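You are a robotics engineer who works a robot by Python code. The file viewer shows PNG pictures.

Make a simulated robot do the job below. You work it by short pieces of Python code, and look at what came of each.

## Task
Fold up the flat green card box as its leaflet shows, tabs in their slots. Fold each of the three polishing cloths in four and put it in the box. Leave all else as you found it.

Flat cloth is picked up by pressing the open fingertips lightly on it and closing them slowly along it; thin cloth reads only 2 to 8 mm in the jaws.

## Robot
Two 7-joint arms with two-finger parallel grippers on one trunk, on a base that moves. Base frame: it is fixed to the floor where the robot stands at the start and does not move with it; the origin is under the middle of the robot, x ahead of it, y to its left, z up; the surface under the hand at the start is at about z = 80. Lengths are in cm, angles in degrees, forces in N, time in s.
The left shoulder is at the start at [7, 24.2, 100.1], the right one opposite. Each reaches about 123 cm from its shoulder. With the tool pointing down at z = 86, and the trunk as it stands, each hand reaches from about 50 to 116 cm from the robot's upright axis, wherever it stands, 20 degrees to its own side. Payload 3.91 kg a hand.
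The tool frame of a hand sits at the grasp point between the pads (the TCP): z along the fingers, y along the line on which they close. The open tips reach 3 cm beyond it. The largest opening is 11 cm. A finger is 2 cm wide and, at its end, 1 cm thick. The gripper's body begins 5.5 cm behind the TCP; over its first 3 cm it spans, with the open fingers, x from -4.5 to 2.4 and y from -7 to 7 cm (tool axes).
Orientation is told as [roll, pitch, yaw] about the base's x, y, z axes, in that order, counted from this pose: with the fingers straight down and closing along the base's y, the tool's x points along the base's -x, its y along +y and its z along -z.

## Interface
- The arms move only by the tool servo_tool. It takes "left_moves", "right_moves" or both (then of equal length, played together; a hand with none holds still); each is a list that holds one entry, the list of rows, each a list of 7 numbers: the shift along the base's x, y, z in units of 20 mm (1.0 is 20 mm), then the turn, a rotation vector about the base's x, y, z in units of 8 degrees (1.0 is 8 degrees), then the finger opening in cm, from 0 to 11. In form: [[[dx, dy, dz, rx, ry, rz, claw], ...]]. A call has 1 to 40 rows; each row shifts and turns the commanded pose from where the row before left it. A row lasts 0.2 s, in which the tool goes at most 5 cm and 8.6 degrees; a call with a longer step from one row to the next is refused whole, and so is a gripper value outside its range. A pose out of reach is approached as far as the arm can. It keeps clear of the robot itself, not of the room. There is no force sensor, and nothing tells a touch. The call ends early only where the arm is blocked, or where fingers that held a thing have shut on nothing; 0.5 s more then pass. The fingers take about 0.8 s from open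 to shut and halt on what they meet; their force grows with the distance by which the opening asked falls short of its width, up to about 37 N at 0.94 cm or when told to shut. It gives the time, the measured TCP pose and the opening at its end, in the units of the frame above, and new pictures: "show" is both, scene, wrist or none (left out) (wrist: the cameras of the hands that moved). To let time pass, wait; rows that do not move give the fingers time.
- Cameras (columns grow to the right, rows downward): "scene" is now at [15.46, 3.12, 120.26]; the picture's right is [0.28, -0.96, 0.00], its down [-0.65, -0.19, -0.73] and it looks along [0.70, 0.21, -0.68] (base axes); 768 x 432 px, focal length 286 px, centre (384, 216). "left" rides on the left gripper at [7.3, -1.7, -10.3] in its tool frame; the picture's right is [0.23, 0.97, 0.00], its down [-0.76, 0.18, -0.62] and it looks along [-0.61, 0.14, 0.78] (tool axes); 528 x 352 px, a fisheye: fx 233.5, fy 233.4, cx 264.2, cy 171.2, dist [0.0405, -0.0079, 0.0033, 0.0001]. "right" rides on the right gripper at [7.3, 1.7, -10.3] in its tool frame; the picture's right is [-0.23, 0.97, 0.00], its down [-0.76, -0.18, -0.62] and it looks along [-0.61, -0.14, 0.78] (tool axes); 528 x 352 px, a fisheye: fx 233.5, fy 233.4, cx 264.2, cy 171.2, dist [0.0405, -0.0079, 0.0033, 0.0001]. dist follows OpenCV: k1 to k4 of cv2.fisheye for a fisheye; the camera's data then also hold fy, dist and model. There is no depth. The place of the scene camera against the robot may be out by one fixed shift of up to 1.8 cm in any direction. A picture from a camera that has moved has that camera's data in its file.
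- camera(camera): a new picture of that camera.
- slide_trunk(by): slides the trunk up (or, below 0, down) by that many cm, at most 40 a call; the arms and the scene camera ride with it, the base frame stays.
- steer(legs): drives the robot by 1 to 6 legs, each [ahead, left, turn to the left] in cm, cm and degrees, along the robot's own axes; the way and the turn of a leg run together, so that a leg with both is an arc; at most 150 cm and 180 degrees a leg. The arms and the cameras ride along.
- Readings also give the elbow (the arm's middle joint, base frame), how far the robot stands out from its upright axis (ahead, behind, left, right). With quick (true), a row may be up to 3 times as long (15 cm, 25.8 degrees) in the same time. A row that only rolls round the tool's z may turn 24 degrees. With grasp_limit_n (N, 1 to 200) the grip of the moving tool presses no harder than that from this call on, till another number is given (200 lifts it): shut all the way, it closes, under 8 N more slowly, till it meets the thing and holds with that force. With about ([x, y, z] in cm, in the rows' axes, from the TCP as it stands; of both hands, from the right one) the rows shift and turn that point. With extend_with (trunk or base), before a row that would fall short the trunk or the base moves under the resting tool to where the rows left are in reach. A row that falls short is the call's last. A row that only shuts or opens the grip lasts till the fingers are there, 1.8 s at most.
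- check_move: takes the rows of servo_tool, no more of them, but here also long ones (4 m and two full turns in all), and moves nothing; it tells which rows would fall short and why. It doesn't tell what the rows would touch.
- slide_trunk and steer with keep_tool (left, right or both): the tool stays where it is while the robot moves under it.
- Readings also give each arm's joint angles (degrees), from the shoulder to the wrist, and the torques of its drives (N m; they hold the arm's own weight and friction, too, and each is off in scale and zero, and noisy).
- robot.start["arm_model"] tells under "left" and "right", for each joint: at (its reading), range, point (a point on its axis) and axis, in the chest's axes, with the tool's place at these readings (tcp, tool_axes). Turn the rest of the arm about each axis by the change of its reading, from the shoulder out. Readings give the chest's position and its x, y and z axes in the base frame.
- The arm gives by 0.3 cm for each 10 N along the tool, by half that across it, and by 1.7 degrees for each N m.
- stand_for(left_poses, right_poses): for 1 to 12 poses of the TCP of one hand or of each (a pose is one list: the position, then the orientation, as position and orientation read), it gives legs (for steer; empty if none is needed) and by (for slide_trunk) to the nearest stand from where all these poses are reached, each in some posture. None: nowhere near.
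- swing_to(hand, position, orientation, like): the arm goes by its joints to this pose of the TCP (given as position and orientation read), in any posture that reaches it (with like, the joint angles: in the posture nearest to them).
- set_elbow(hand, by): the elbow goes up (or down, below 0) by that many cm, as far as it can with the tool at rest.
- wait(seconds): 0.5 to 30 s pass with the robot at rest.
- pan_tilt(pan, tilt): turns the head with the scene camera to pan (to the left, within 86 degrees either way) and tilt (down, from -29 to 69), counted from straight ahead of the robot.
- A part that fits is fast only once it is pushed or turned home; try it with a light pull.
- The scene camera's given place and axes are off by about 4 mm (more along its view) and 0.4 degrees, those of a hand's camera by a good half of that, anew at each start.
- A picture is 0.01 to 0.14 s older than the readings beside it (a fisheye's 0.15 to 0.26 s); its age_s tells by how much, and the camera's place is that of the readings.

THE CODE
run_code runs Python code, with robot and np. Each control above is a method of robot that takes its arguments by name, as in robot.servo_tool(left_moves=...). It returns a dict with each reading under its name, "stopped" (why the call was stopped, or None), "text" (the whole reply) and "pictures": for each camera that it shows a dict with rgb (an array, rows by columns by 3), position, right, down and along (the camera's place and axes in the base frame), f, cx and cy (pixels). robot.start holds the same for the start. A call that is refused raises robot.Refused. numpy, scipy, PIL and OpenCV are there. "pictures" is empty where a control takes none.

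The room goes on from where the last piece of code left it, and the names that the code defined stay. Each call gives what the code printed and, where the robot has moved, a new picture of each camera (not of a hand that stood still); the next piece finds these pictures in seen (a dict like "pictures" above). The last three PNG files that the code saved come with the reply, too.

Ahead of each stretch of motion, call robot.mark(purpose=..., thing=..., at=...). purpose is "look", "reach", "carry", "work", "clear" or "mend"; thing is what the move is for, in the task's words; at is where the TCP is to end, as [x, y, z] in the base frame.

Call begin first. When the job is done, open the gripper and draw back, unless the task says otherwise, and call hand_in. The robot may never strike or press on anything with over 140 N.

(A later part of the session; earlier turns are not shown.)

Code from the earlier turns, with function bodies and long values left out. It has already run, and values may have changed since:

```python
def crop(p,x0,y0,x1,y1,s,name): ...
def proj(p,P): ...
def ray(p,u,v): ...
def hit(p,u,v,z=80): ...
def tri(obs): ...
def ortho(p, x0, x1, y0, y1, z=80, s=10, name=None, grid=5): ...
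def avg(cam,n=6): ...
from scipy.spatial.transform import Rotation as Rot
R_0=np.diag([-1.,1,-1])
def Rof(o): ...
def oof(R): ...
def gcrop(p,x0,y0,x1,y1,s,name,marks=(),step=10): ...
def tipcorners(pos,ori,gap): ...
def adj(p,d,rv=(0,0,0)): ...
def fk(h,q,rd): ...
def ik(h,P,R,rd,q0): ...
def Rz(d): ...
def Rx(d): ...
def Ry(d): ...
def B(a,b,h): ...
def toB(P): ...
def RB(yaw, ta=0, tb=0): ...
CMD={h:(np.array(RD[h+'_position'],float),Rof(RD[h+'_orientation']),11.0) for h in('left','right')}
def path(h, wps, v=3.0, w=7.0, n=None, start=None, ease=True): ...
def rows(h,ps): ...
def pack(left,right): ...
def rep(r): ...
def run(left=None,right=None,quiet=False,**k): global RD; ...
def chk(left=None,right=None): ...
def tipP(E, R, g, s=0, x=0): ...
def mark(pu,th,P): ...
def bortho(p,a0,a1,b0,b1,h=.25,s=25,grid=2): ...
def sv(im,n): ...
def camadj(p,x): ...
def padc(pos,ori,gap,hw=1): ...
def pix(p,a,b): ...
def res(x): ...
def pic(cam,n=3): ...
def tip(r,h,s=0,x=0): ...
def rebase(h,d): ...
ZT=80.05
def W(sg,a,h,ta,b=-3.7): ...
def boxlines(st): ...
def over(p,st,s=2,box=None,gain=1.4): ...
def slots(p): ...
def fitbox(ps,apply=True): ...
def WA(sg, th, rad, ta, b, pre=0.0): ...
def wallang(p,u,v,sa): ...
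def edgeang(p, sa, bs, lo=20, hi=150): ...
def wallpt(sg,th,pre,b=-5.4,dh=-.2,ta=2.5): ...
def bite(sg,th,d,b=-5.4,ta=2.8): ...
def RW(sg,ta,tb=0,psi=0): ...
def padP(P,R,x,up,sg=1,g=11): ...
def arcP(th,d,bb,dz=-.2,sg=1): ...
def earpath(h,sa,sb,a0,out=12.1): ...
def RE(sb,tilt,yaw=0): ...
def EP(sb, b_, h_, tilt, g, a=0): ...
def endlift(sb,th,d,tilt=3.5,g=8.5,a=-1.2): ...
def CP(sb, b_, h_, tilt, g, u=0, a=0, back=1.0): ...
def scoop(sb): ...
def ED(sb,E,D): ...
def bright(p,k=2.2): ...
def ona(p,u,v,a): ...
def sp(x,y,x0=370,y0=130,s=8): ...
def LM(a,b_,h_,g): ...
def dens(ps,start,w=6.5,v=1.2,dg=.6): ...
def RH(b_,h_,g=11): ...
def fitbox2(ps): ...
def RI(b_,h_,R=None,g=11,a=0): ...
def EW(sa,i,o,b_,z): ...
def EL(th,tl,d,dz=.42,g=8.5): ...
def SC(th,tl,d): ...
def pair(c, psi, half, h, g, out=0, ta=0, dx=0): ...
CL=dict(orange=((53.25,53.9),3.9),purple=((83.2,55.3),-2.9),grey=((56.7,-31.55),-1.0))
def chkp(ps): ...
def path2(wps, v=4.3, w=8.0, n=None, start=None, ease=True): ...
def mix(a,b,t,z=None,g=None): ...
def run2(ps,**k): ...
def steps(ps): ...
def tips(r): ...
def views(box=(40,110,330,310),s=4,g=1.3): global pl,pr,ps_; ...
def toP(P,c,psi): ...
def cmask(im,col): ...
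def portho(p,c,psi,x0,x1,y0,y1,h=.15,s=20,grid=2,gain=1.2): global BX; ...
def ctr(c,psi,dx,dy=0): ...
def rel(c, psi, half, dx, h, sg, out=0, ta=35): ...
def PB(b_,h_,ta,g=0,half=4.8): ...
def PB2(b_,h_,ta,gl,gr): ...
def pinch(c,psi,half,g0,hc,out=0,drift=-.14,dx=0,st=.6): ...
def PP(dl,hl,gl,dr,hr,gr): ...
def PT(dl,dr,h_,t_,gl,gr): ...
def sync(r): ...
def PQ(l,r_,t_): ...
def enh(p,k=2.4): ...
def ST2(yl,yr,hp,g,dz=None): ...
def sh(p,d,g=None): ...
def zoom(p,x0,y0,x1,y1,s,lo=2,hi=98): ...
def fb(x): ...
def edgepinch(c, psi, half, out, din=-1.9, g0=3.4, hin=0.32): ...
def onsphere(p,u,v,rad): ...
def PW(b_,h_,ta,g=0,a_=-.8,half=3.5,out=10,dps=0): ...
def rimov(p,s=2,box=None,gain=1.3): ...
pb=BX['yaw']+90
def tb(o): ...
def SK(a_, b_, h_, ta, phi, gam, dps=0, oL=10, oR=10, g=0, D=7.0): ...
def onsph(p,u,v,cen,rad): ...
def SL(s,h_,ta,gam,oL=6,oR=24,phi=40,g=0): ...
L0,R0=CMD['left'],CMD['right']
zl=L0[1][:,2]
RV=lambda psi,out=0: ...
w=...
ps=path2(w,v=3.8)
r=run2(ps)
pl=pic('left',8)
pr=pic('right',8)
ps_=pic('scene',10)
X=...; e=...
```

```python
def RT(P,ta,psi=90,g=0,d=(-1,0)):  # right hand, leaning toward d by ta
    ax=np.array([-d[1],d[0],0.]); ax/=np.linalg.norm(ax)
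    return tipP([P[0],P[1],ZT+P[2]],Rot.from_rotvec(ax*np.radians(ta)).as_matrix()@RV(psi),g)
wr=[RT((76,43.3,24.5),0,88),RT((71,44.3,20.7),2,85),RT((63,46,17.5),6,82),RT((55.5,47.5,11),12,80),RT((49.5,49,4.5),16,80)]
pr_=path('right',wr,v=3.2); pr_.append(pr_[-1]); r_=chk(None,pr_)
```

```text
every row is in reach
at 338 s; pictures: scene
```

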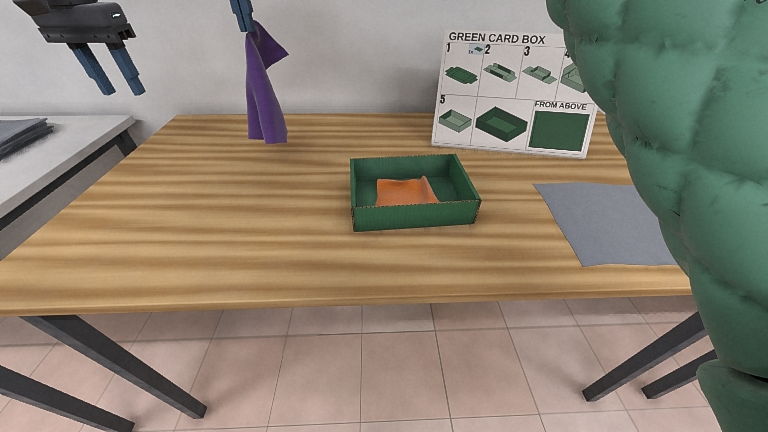

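```python
mark('mend','purple polishing cloth',pr_[-1][0])
r=run(None,pr_); tips(r); print(r['right_elbow'],r['left_elbow'])
views((170,120,370,270),6)
sv(np.hstack([portho(q,(62,46),0,-18,18,-18,18,h=.4,s=16) for q in (pl,pr,ps_)]),'c.png')
```

```text
left at [ 66.08  64.   105.14] box [ 9.05 51.93 25.09] ori [0.0, 0.1, 0.2] gap 4.4 err [0.08 0.   0.09] [-0.   0.1  0.2] 
   tq [30.89, -26.21, 17.85, -3.42, -0.48, -0.16, -0.47] q [129.7, 66.1, -112.4, 102.6, 107.7, -100.5, 35.1]
right at [48.79 49.07 87.52] box [-9.73 38.92  7.47] ori [-2.9, 15.5, 169.7] gap 0.17 err [0.12 0.07 0.09] [0.1 0.2 0.1] 
   tq [33.67, 17.26, 17.2, -7.64, -0.4, 0.71, -0.07] q [127.5, -10.1, -111.1, 104.8, 106.0, -61.4, -63.1]
t 340.9 stopped None
left [[66.07, 66.2, 22.09], [66.08, 61.8, 22.09]]
right [[49.59, 48.99, 4.58], [49.62, 49.16, 4.59]]
[45.6, 4.7, 130.8] [23.1, 88.4, 114.8]
at 341 s; pictures: scene, right, a.png, b.png, c.png
```

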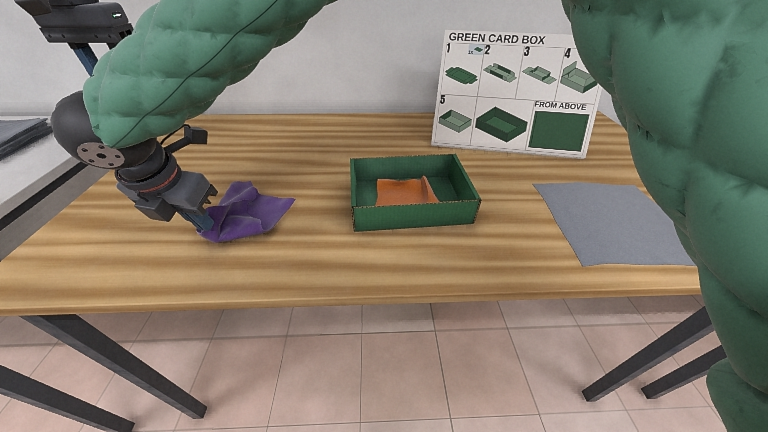

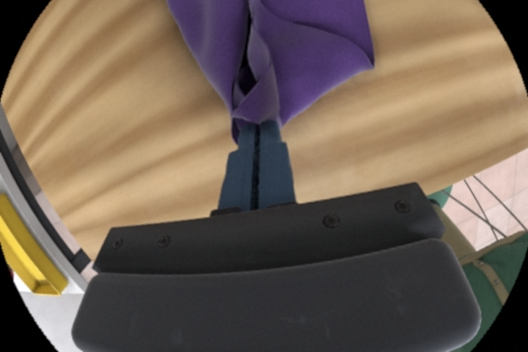

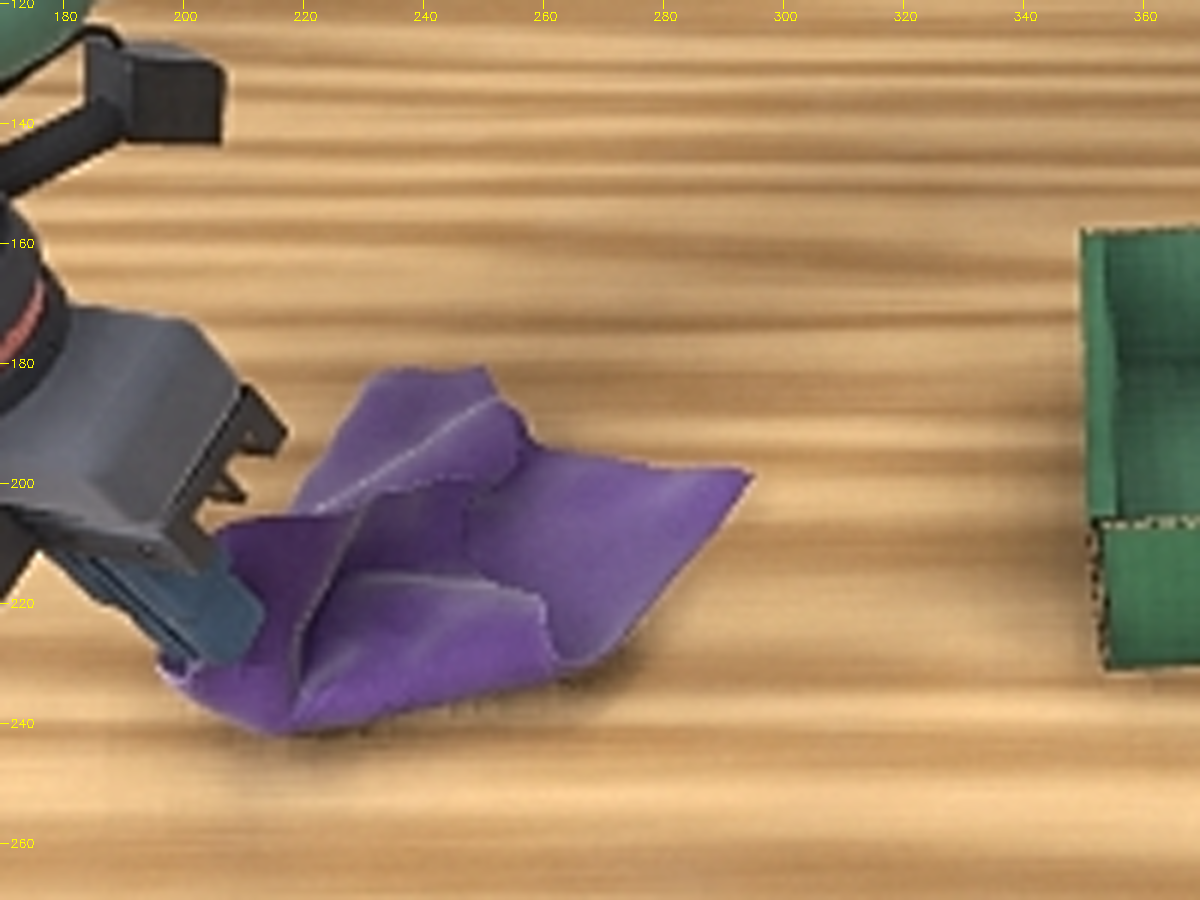

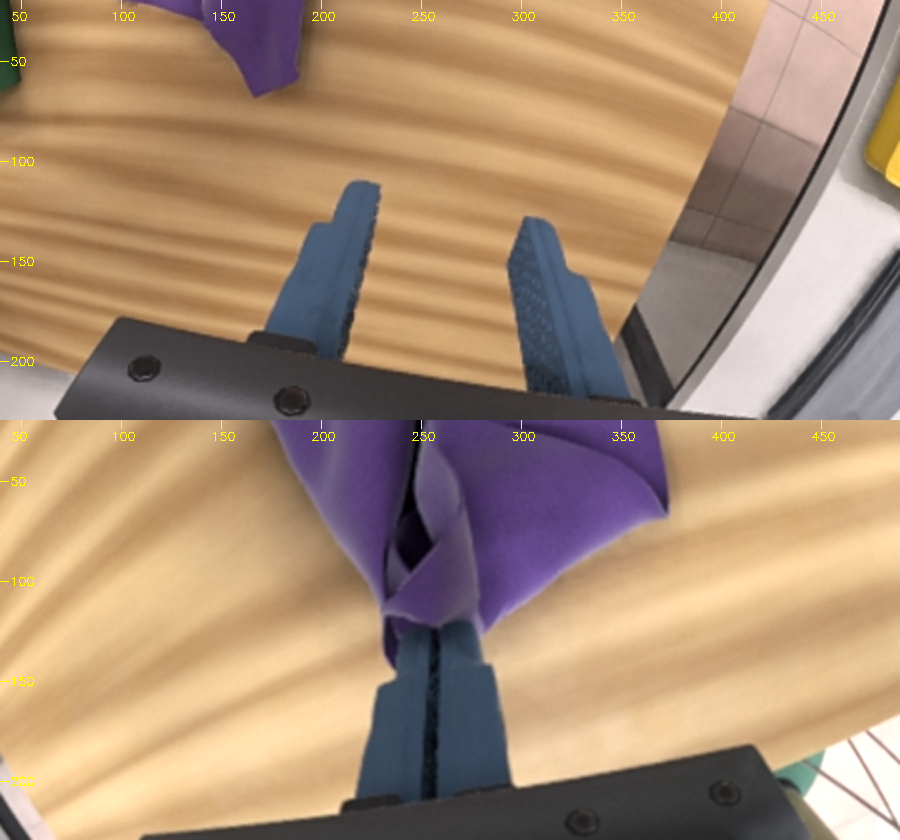

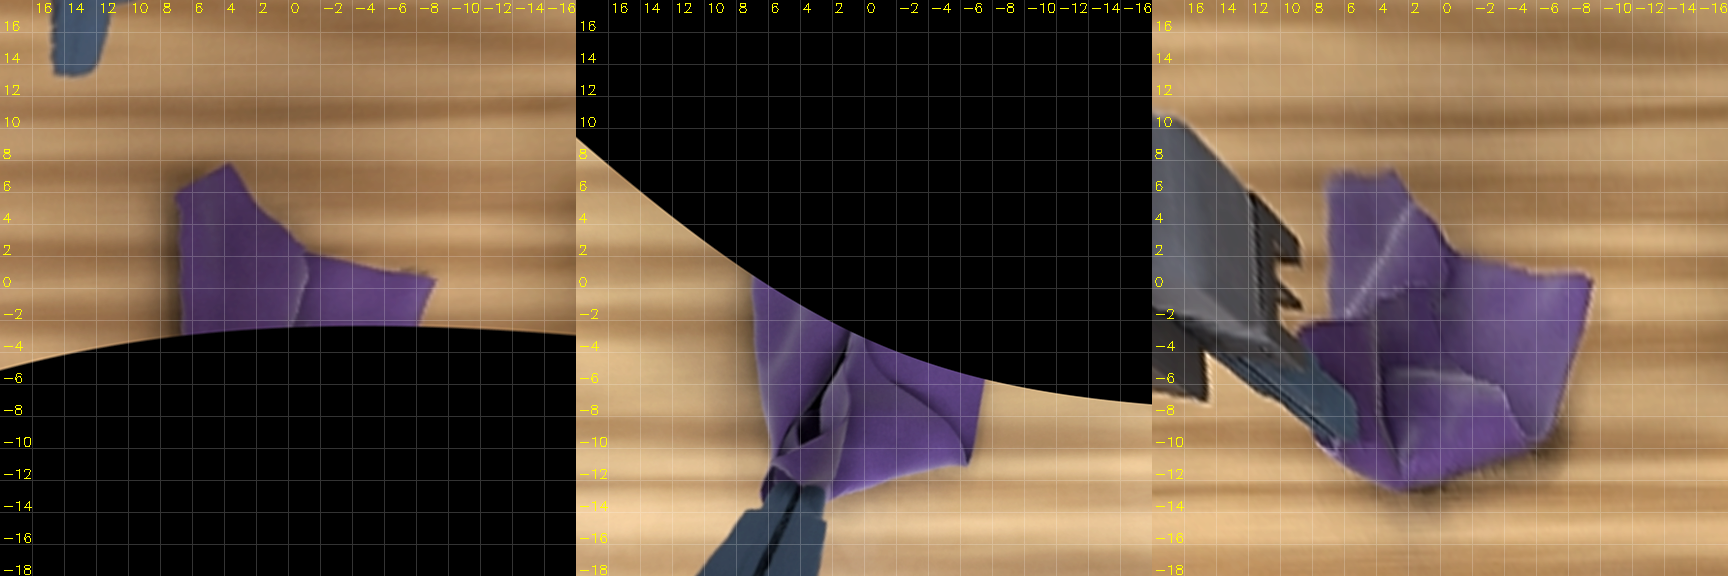

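```python
pl=pic('left',8); pr=pic('right',8); ps_=pic('scene',12)
sv(zoom(pl,90,0,210,80,9),'a.png'); sv(zoom(ps_,190,170,305,250,10),'b.png')
for k,o in {'I2':[(pl,166.5,68),(ps_,250,180.5)],'foldend':[(pl,189,58),(ps_,234,181)],'notch':[(pl,141,29),(ps_,259,193.5)]}.items():
    X,e=tri(o); print(k,np.round(X-[0,0,ZT],1),e)
print(hit(ps_,295.5,198.3,ZT+.15),pl['position'])
g=CL['grey']; sv(portho(ps_,g[0],g[1],-15,15,-15,15,h=.15,s=20),'c.png')
```

```text
I2 [70.  49.3 -0.1] [array([-0.4,  0.4]), array([-0.2,  0.3])]
foldend [68.1 52.7  0.7] [array([-3.2,  2.5]), array([-2. ,  1.7])]
notch [64.  45.   0.6] [array([-0.1,  0.1]), array([-0. ,  0.1])]
[62.94511779 36.50577452 80.2       ] [ 59.01471592  62.3149585  115.20095841]
at 341 s; pictures: a.png, b.png, c.png
```

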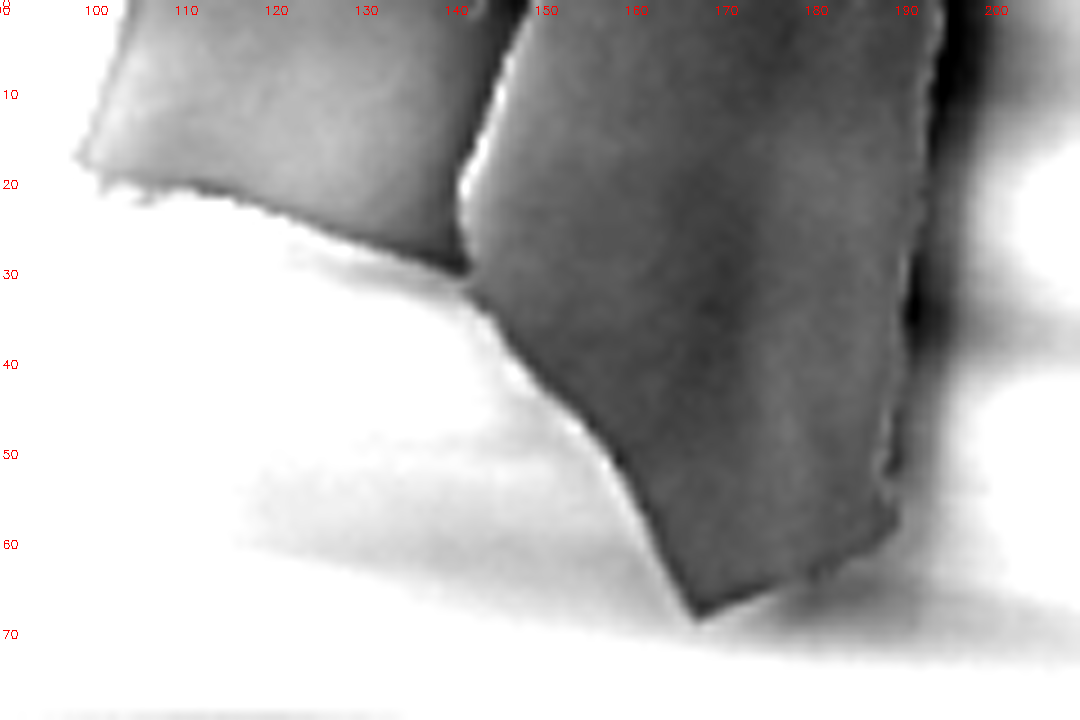

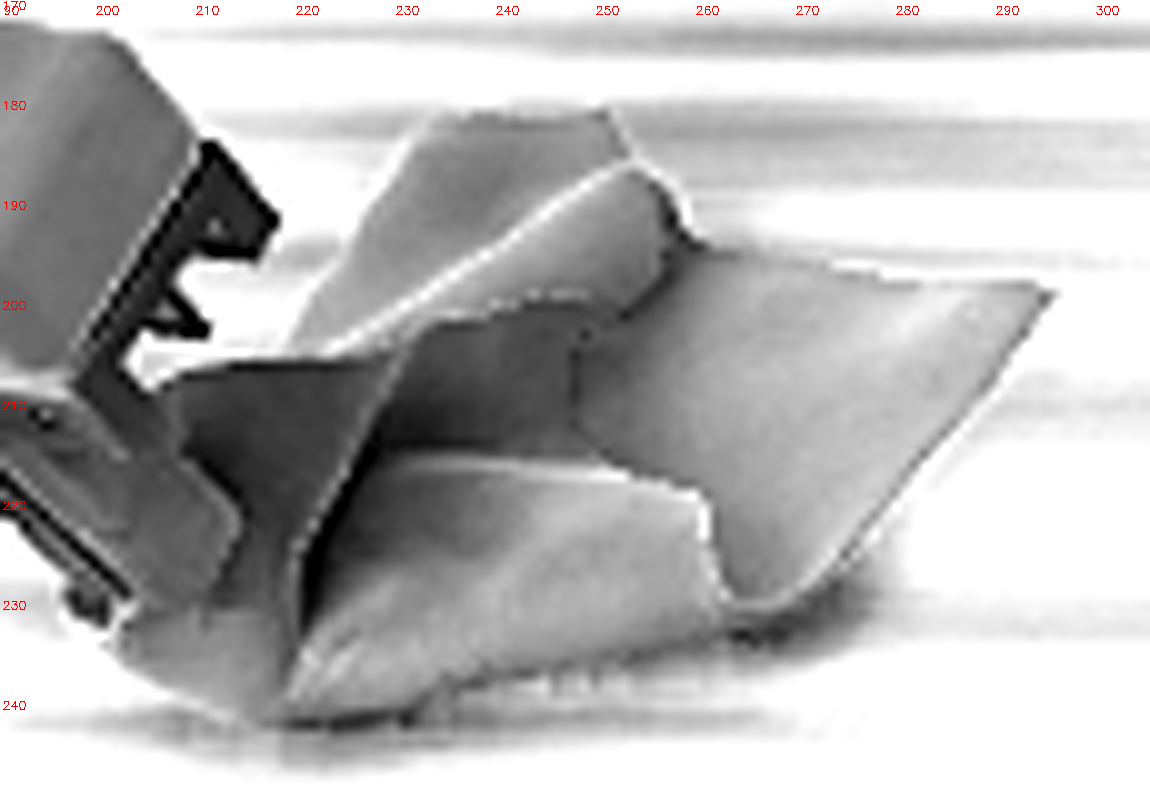

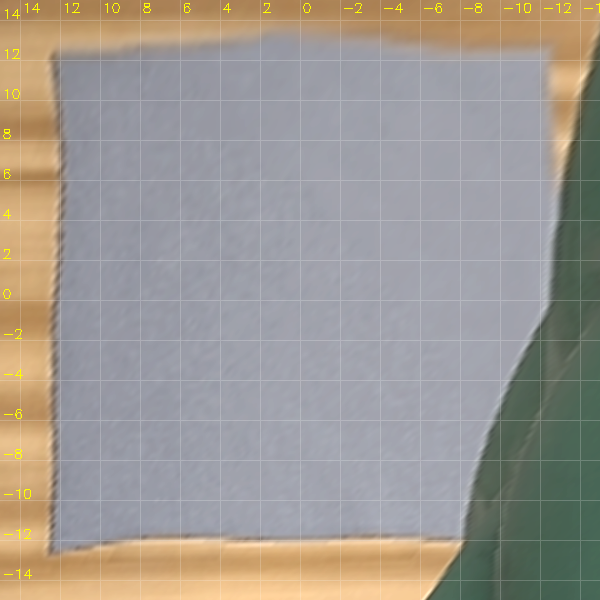

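```python
def HP(xy,h,yaw,g,R=None): return tipP([xy[0],xy[1],ZT+h],(np.eye(3) if R is None else R)@Rz(yaw)@R_0,g)
cL=(67.6,49.6); cR=(60.75,39.2); yR=81
R0=CMD['right']; zr=R0[1][:,2]
w=[[HP((66.3,63),20,0,4.2),(R0[0]-zr*.4,R0[1],2.0)],
   [HP((67,59),14,-1,4.0),HP((49,47.5),9.5,160,3,Ry(-12))],
   [HP((67.5,53),7.5,-3,4.0),HP((53,38),11,120,4)],
   [HP(cL,2.5,-4,4.0),HP((57.5,35.5),8,yR+6,4.6)]]
ps=path2(w,v=4); ps.append(ps[-1]); print(len(ps)); r_=chkp(ps)
mark('mend','purple polishing cloth',ps[-1][0][0])
```

```text
15
every row is in reach
at 341 s; pictures: scene
```

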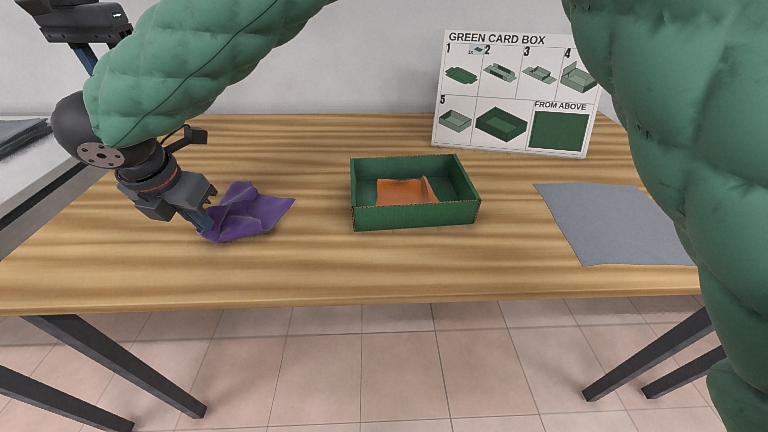

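```python
r=run2(ps); tips(r); print(r['right_elbow'],r['left_elbow'])
views((170,120,370,270),6)
sv(np.hstack([portho(q,(64,44),0,-12,12,-12,12,h=.3,s=24) for q in (pl,pr,ps_)]),'c.png')
```

```text
left at [67.63 49.52 85.7 ] box [ 9.05 37.37  5.65] ori [0.2, 0.0, -3.7] gap 4.1 err [ 0.03 -0.08  0.15] [ 0.2 -0.   0.3] 
   tq [36.2, -13.92, 17.97, -1.83, -0.27, -0.29, -0.5] q [115.8, 58.0, -116.1, 111.8, 100.4, -81.6, 46.2]
right at [57.6  35.57 91.22] box [-2.4  24.56 11.17] ori [0.1, 0.1, 87.0] gap 4.47 err [0.1  0.07 0.17] [-0.1  0.1 -0. ] 
   tq [36.12, 10.75, 16.58, -8.34, -0.19, 0.64, -0.01] q [131.8, 2.5, -121.3, 104.2, 130.1, -58.8, -9.0]
t 344.5 stopped None
left [[67.76, 51.58, 2.66], [67.5, 47.48, 2.64]]
right [[55.36, 35.68, 8.17], [59.83, 35.45, 8.17]]
[44.6, -7.3, 134.6] [32.0, 84.5, 112.1]
at 344 s; pictures: scene, right, left, a.png, b.png, c.png
```

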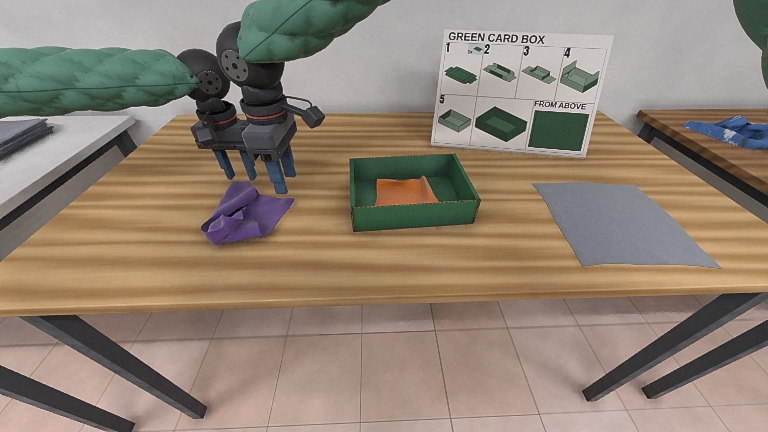

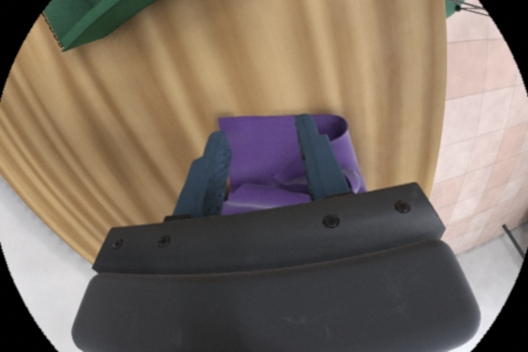

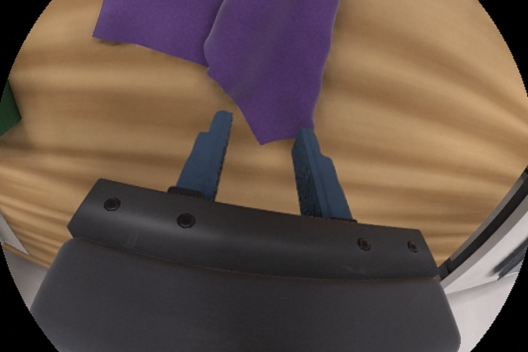

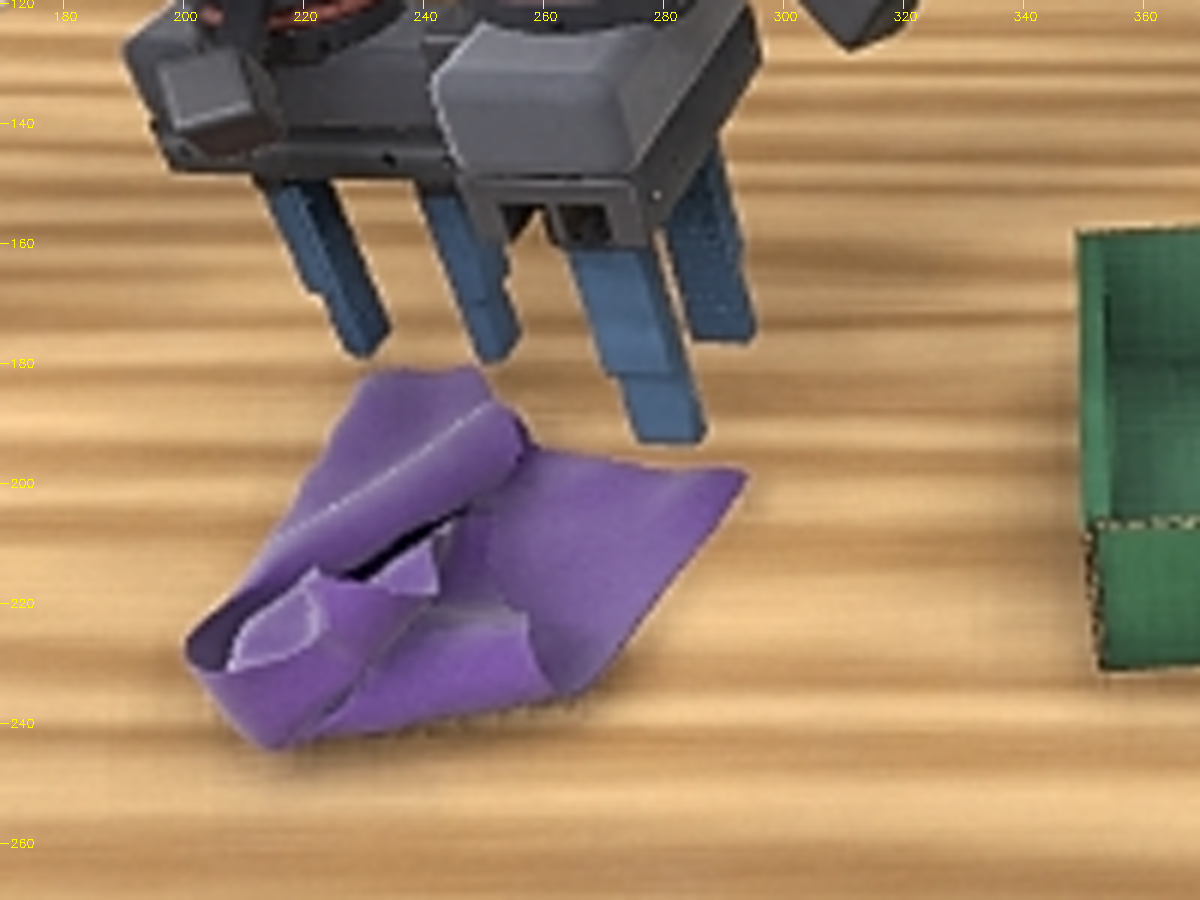

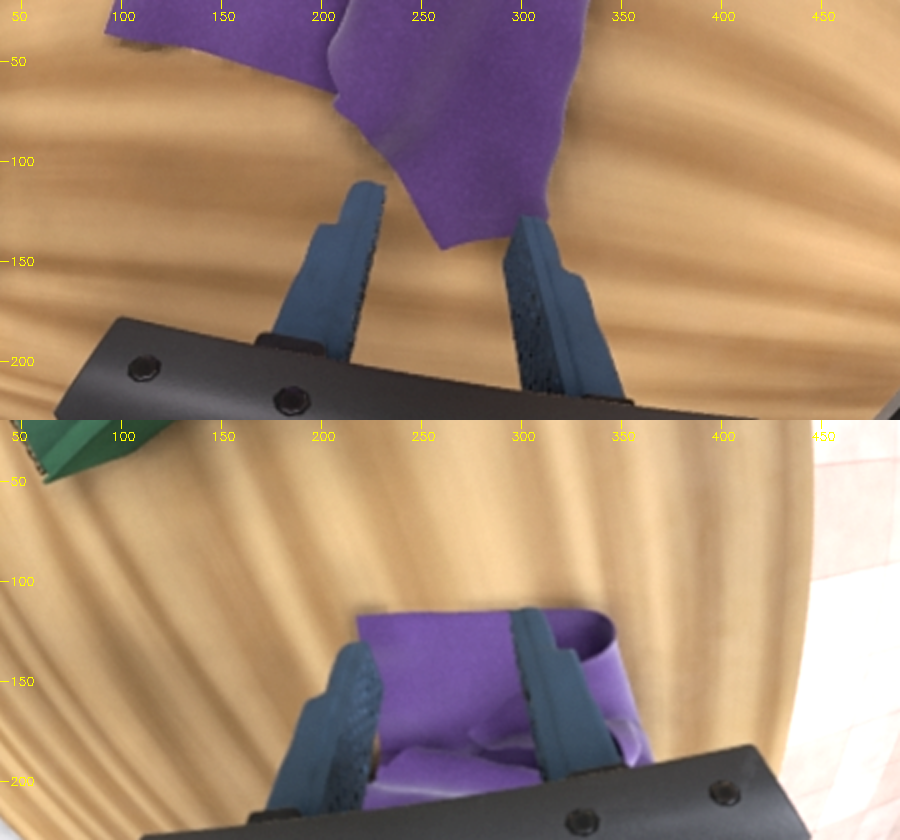

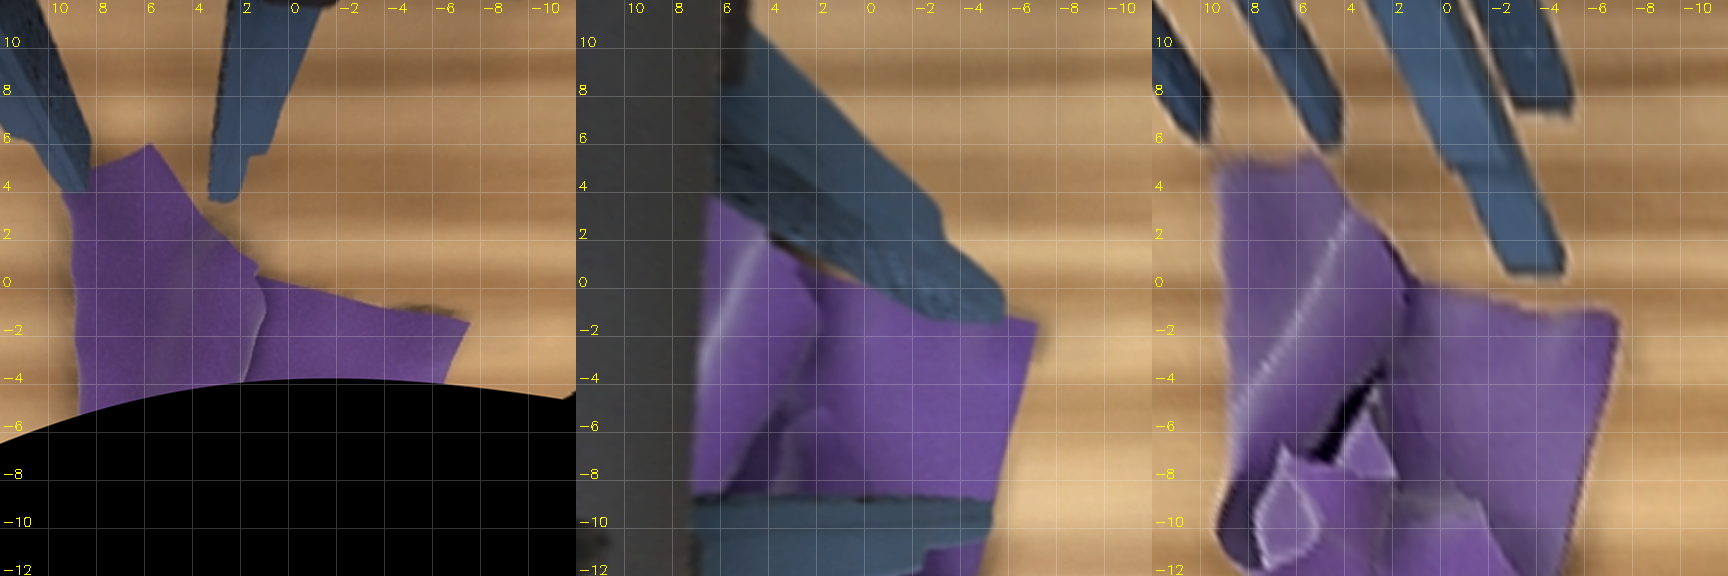

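```python
def pinch1(c,yaw,g0,hc=-.1,dr=(.14,0),st=.6,R=None,es=(1.3,.5,.1,0)):
    ps=[HP(c,hc+e,yaw,g0,R) for e in es]
    G=list(np.arange(g0-st,.9,-st))+[0,0,0]
    return ps+[HP(np.array(c)+np.array(dr)*(i+1),hc,yaw,float(g),R) for i,g in enumerate(G)], np.array(c)+np.array(dr)*len(G)
pl1,ce=pinch1((67.3,49.8),-4,3.8)
up=path('left',[HP(ce+[0,.5],2,0,0),HP((67.5,55),6,25,0)],v=3,start=pl1[-1])
seq=pl1+up; seq.append(seq[-1]); r_=chk(seq,None)
r=run(seq,None); tips(r)
views((170,120,370,270),6)
```

```text
every row is in reach
left at [67.52 54.93 89.14] box [ 9.52 42.76  9.09] ori [0.3, -0.1, 24.9] gap 0.25 err [ 0.02 -0.07  0.09] [ 0.3  0.  -0.1] 
   tq [35.61, -18.24, 17.77, -1.98, -0.33, -0.34, -0.39] q [119.8, 61.9, -117.1, 110.1, 101.9, -85.1, 69.2]
right at [57.61 35.56 91.18] box [-2.39 24.55 11.13] ori [0.1, 0.1, 87.1] gap 4.47 err [0.11 0.06 0.13] [-0.1  0.1  0.1] 
   tq [35.79, 10.93, 17.55, -9.51, -0.17, 0.49, 0.15] q [131.8, 2.5, -121.3, 104.2, 130.1, -58.8, -9.0]
t 348.3 stopped None
left [[67.47, 55.06, 6.09], [67.57, 54.83, 6.09]]
right [[55.37, 35.67, 8.13], [59.84, 35.44, 8.13]]
at 348 s; pictures: scene, left, a.png, b.png
```

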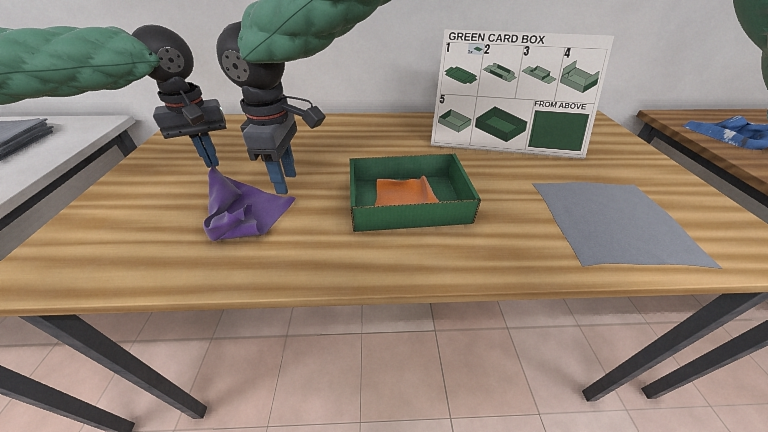

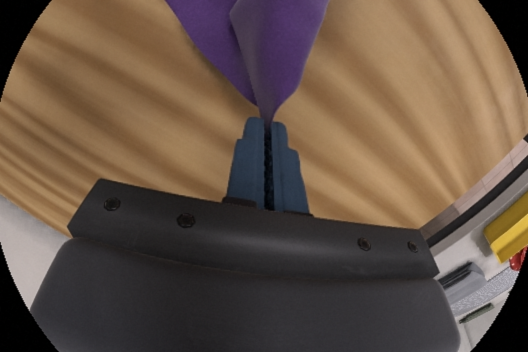

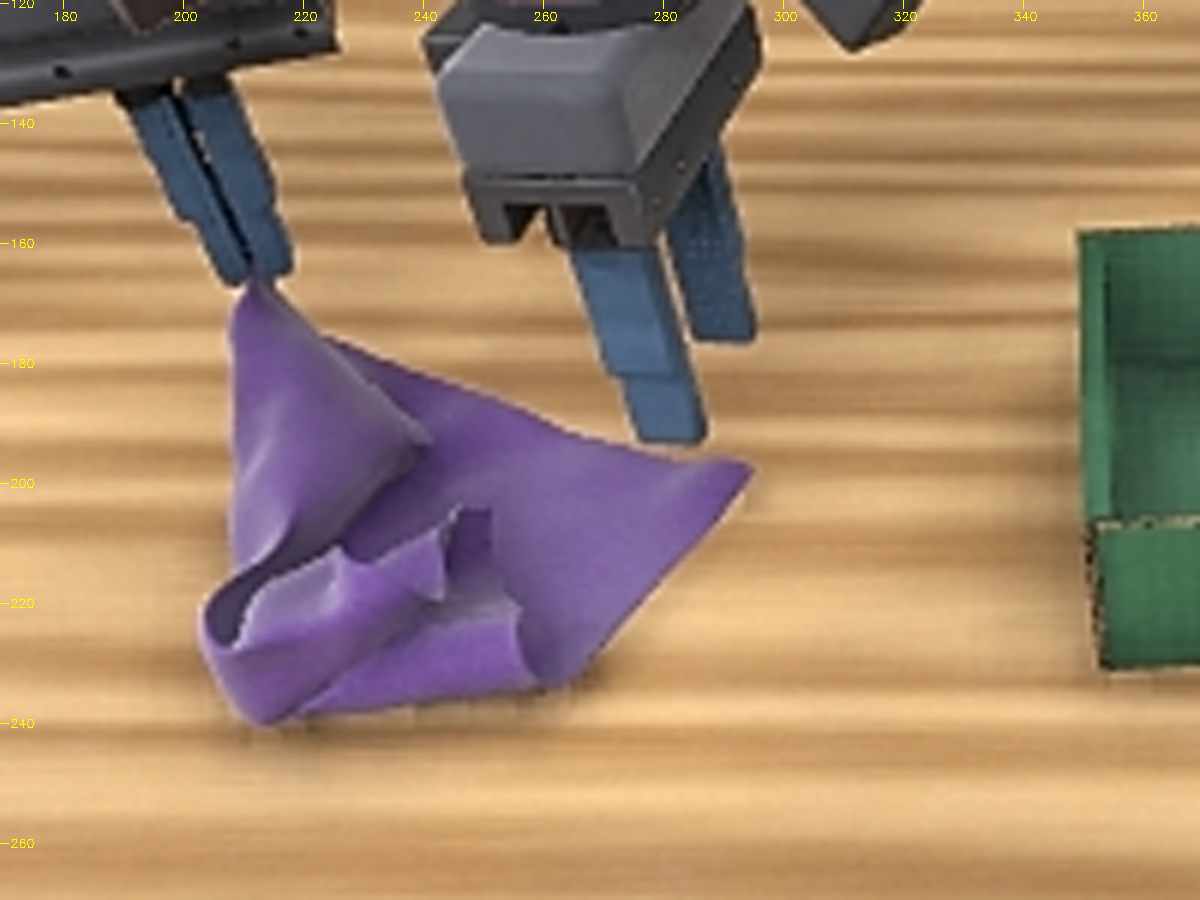

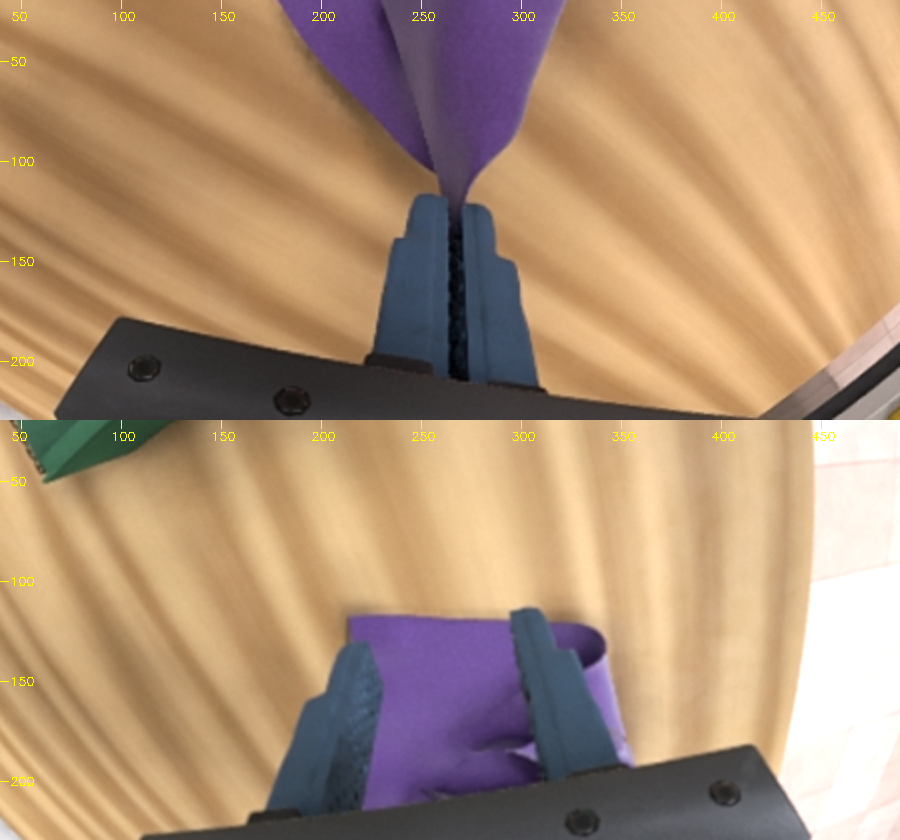

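```python
X,e=tri([(pr,214,117.5),(ps_,295.3,197.3)]); print(X-[0,0,ZT],e)
print(hit(pr,290,118.5,ZT+.15),hit(ps_,275,220,ZT+.15),hit(ps_,270,192.5,ZT+.3),hit(ps_,250,184,ZT+.5))
sv(np.hstack([portho(q,(61,41),0,-8,8,-8,8,h=.3,s=36,grid=1) for q in (pr,ps_)]),'c.png')
```

```text
[62.73323903 36.37682907  0.64343649] [array([-0.4, -0.9]), array([-0.5, -0.1])]
[55.59800558 38.92786863 80.2       ] [55.7879976  38.98361685 80.2       ] [64.85003866 42.65332265 80.35      ] [67.83411429 48.22346551 80.55      ]
at 348 s; pictures: c.png
```

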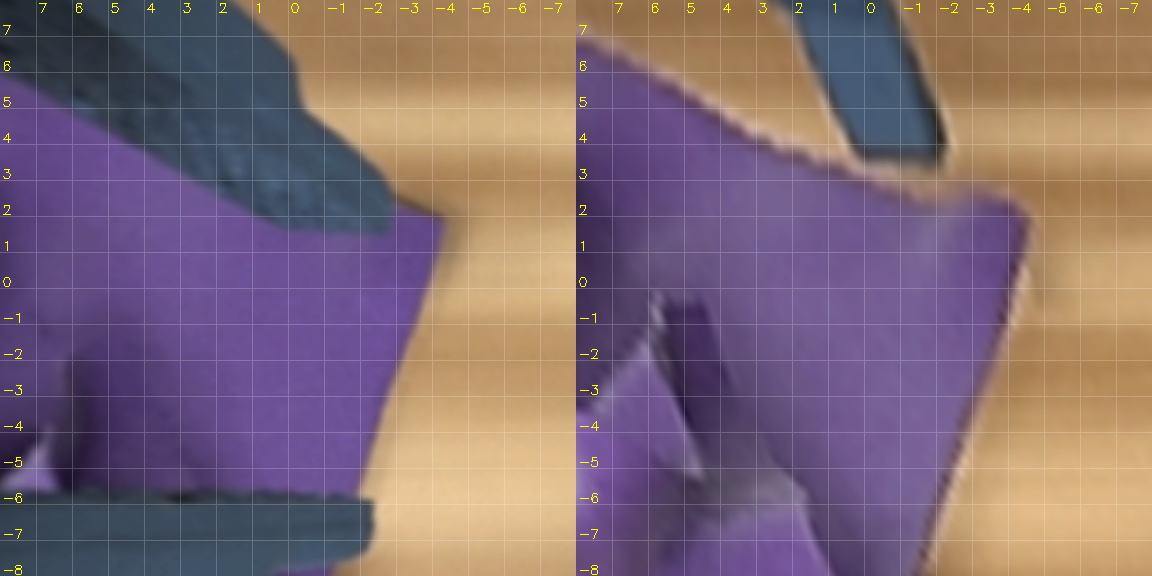

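```python
cR=(60.92,38.96); yR=70.5
p1,ce=pinch1(cR,yR,4.0,dr=(.05,.135))
ap=path('right',[HP(cR,2.7,yR,4.0)],v=3)
seq=ap+p1
w=[[HP((66.5,56),8,33,0),HP(ce+[-.3,0],3,73,0)],[HP((61,58.5),16,60,0),HP((58.5,39),14,82,0)],[HP((53,59.2),26.5,90,0),HP((53,38.8),26.5,90,0)]]
ps=path2(w,v=3.4,start=[CMD['left'],seq[-1]]); ps.append(ps[-1])
r_=chkp([[CMD['left'],q] for q in seq]+ps)
mark('mend','purple polishing cloth',seq[-1][0])
r=run(None,seq); tips(r)
if r['right_finger_gap']>.1 and not r['stopped']:
    mark('mend','purple polishing cloth',ps[-1][1][0])
    r=run2(ps); tips(r); print(r['right_elbow'],r['left_elbow'])
views((60,40,360,280),4)
```

```text
every row is in reach
left at [67.51 54.94 89.14] box [ 9.51 42.77  9.09] ori [0.3, -0.1, 24.8] gap 0.25 err [ 0.01 -0.06  0.09] [ 0.3  0.  -0.2] 
   tq [34.88, -18.92, 18.1, -1.95, -0.3, -0.25, -0.33] q [119.8, 61.9, -117.1, 110.1, 101.8, -85.1, 69.2]
right at [61.44 40.03 83.2 ] box [ 1.89 28.59  3.15] ori [0.2, 0.0, 70.5] gap 0.3 err [ 0.12 -0.01  0.25] [ 0.1  0.2 -0. ] 
   tq [38.16, 11.5, 14.73, -8.19, -0.46, 0.97, 0.18] q [124.9, -3.8, -124.5, 96.5, 127.7, -55.7, 6.9]
t 351.8 stopped None
left [[67.46, 55.07, 6.09], [67.56, 54.84, 6.09]]
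right [[61.29, 40.08, 0.15], [61.57, 39.98, 0.15]]
left at [ 53.02  59.12 109.61] box [-4.45 48.47 29.56] ori [0.1, 0.2, 90.0] gap 0.25 err [ 0.02 -0.08  0.06] [-0.2  0.1 -0. ] 
   tq [23.66, -28.07, 15.6, -5.98, -1.29, -1.5, -0.24] q [141.7, 71.8, -114.2, 117.9, 115.2, -104.9, 136.0]
right at [ 53.1   38.99 109.77] box [-6.51 28.44 29.72] ori [-0.1, -0.5, 90.0] gap 0.23 err [0.1  0.19 0.22] [ 0.5 -0.1 -0. ] 
   tq [31.97, 15.87, 15.4, -11.35, -0.48, -0.63, -0.03] q [137.7, 5.1, -107.9, 98.4, 136.5, -74.7, -10.8]
t 354.5 stopped None
left [[52.89, 59.11, 26.56], [53.14, 59.11, 26.56]]
right [[52.99, 39.02, 26.72], [53.22, 39.02, 26.72]]
[40.3, -9.4, 139.2] [16.5, 90.7, 114.7]
at 355 s; pictures: scene, right, left, a.png, b.png
```

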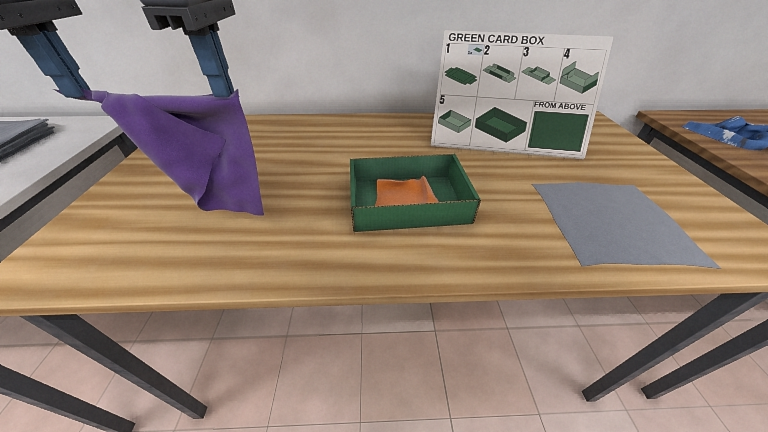

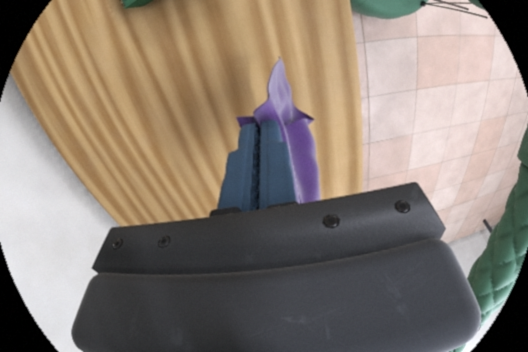

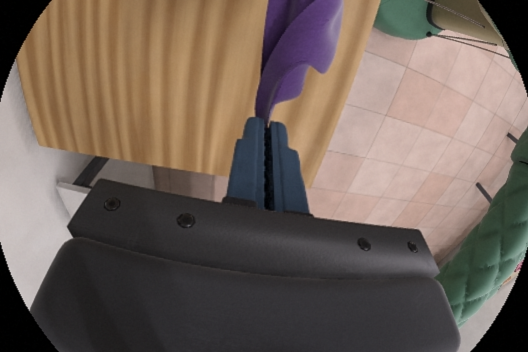

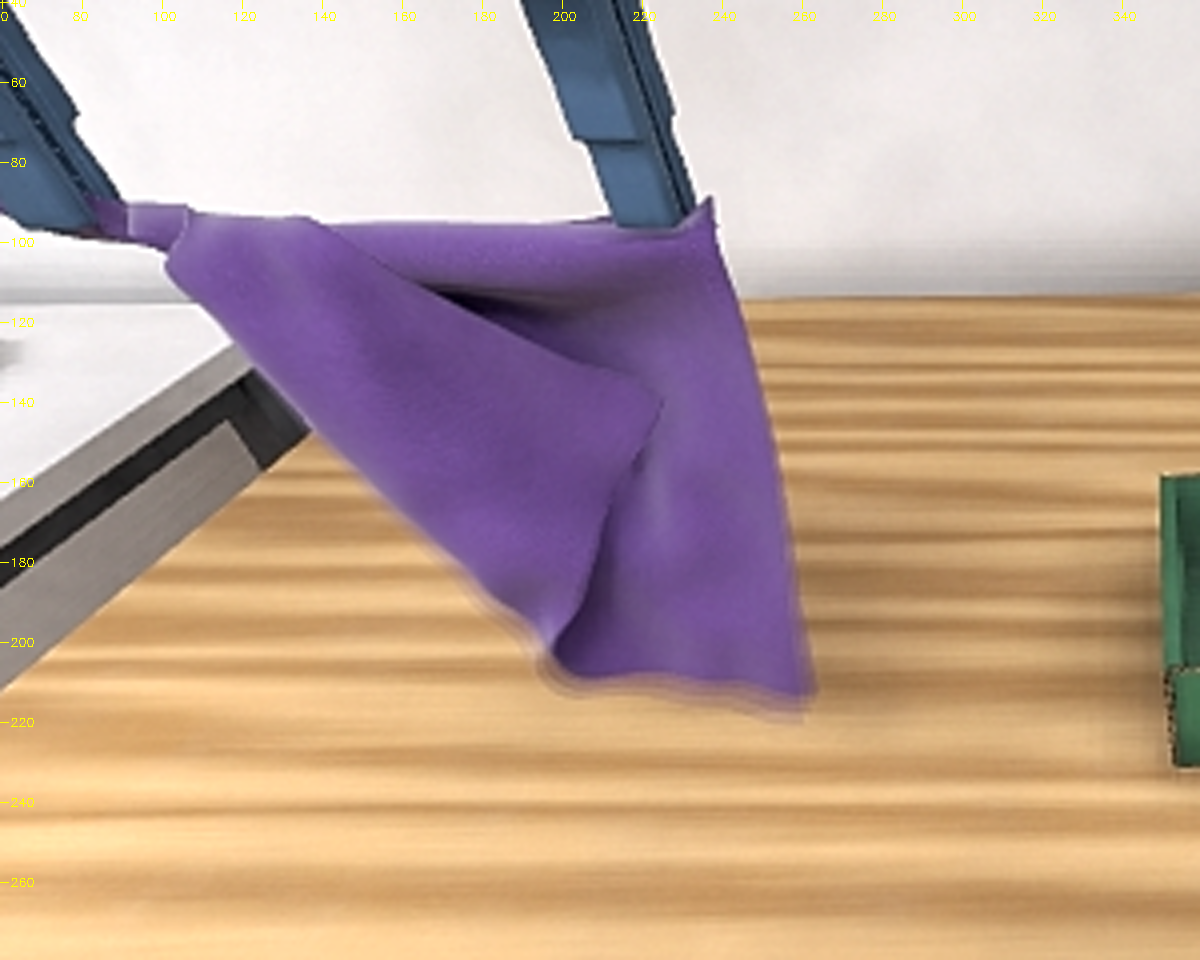

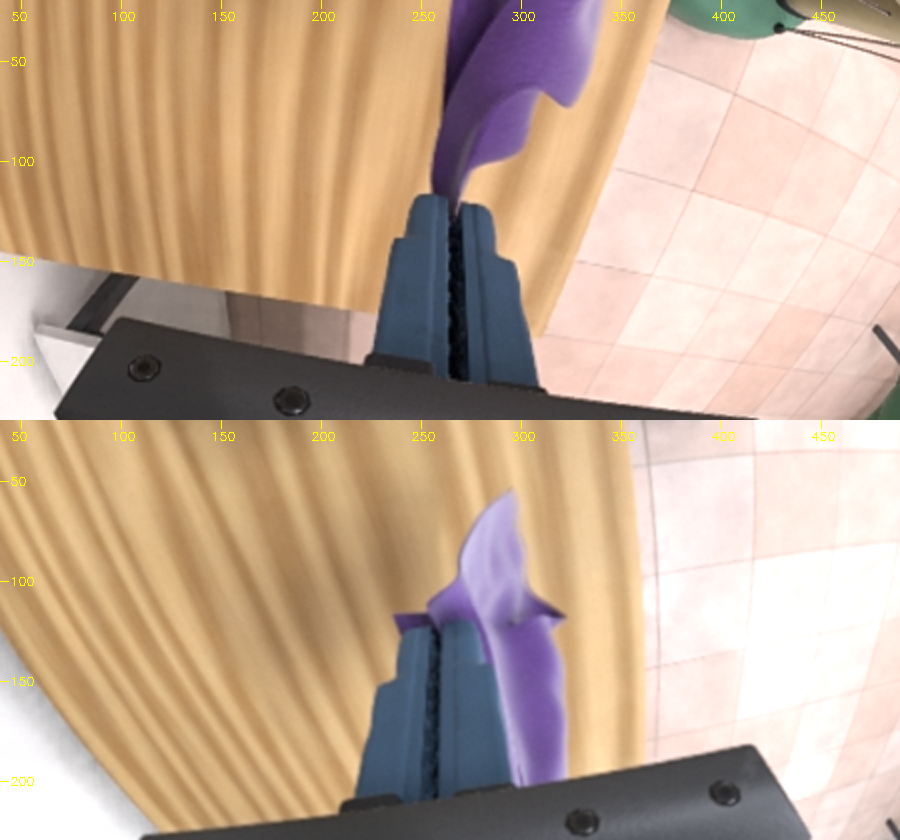

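```python
robot.wait(seconds=1)
pl=pic('left',8); pr=pic('right',8); ps_=pic('scene',10)
sv(zoom(ps_,45,70,280,230,5),'a.png'); sv(np.hstack([zoom(pl,235,0,355,150,6),zoom(pr,225,50,335,200,6)]),'b.png')
```

```text
at 357 s; pictures: scene, a.png, b.png
```

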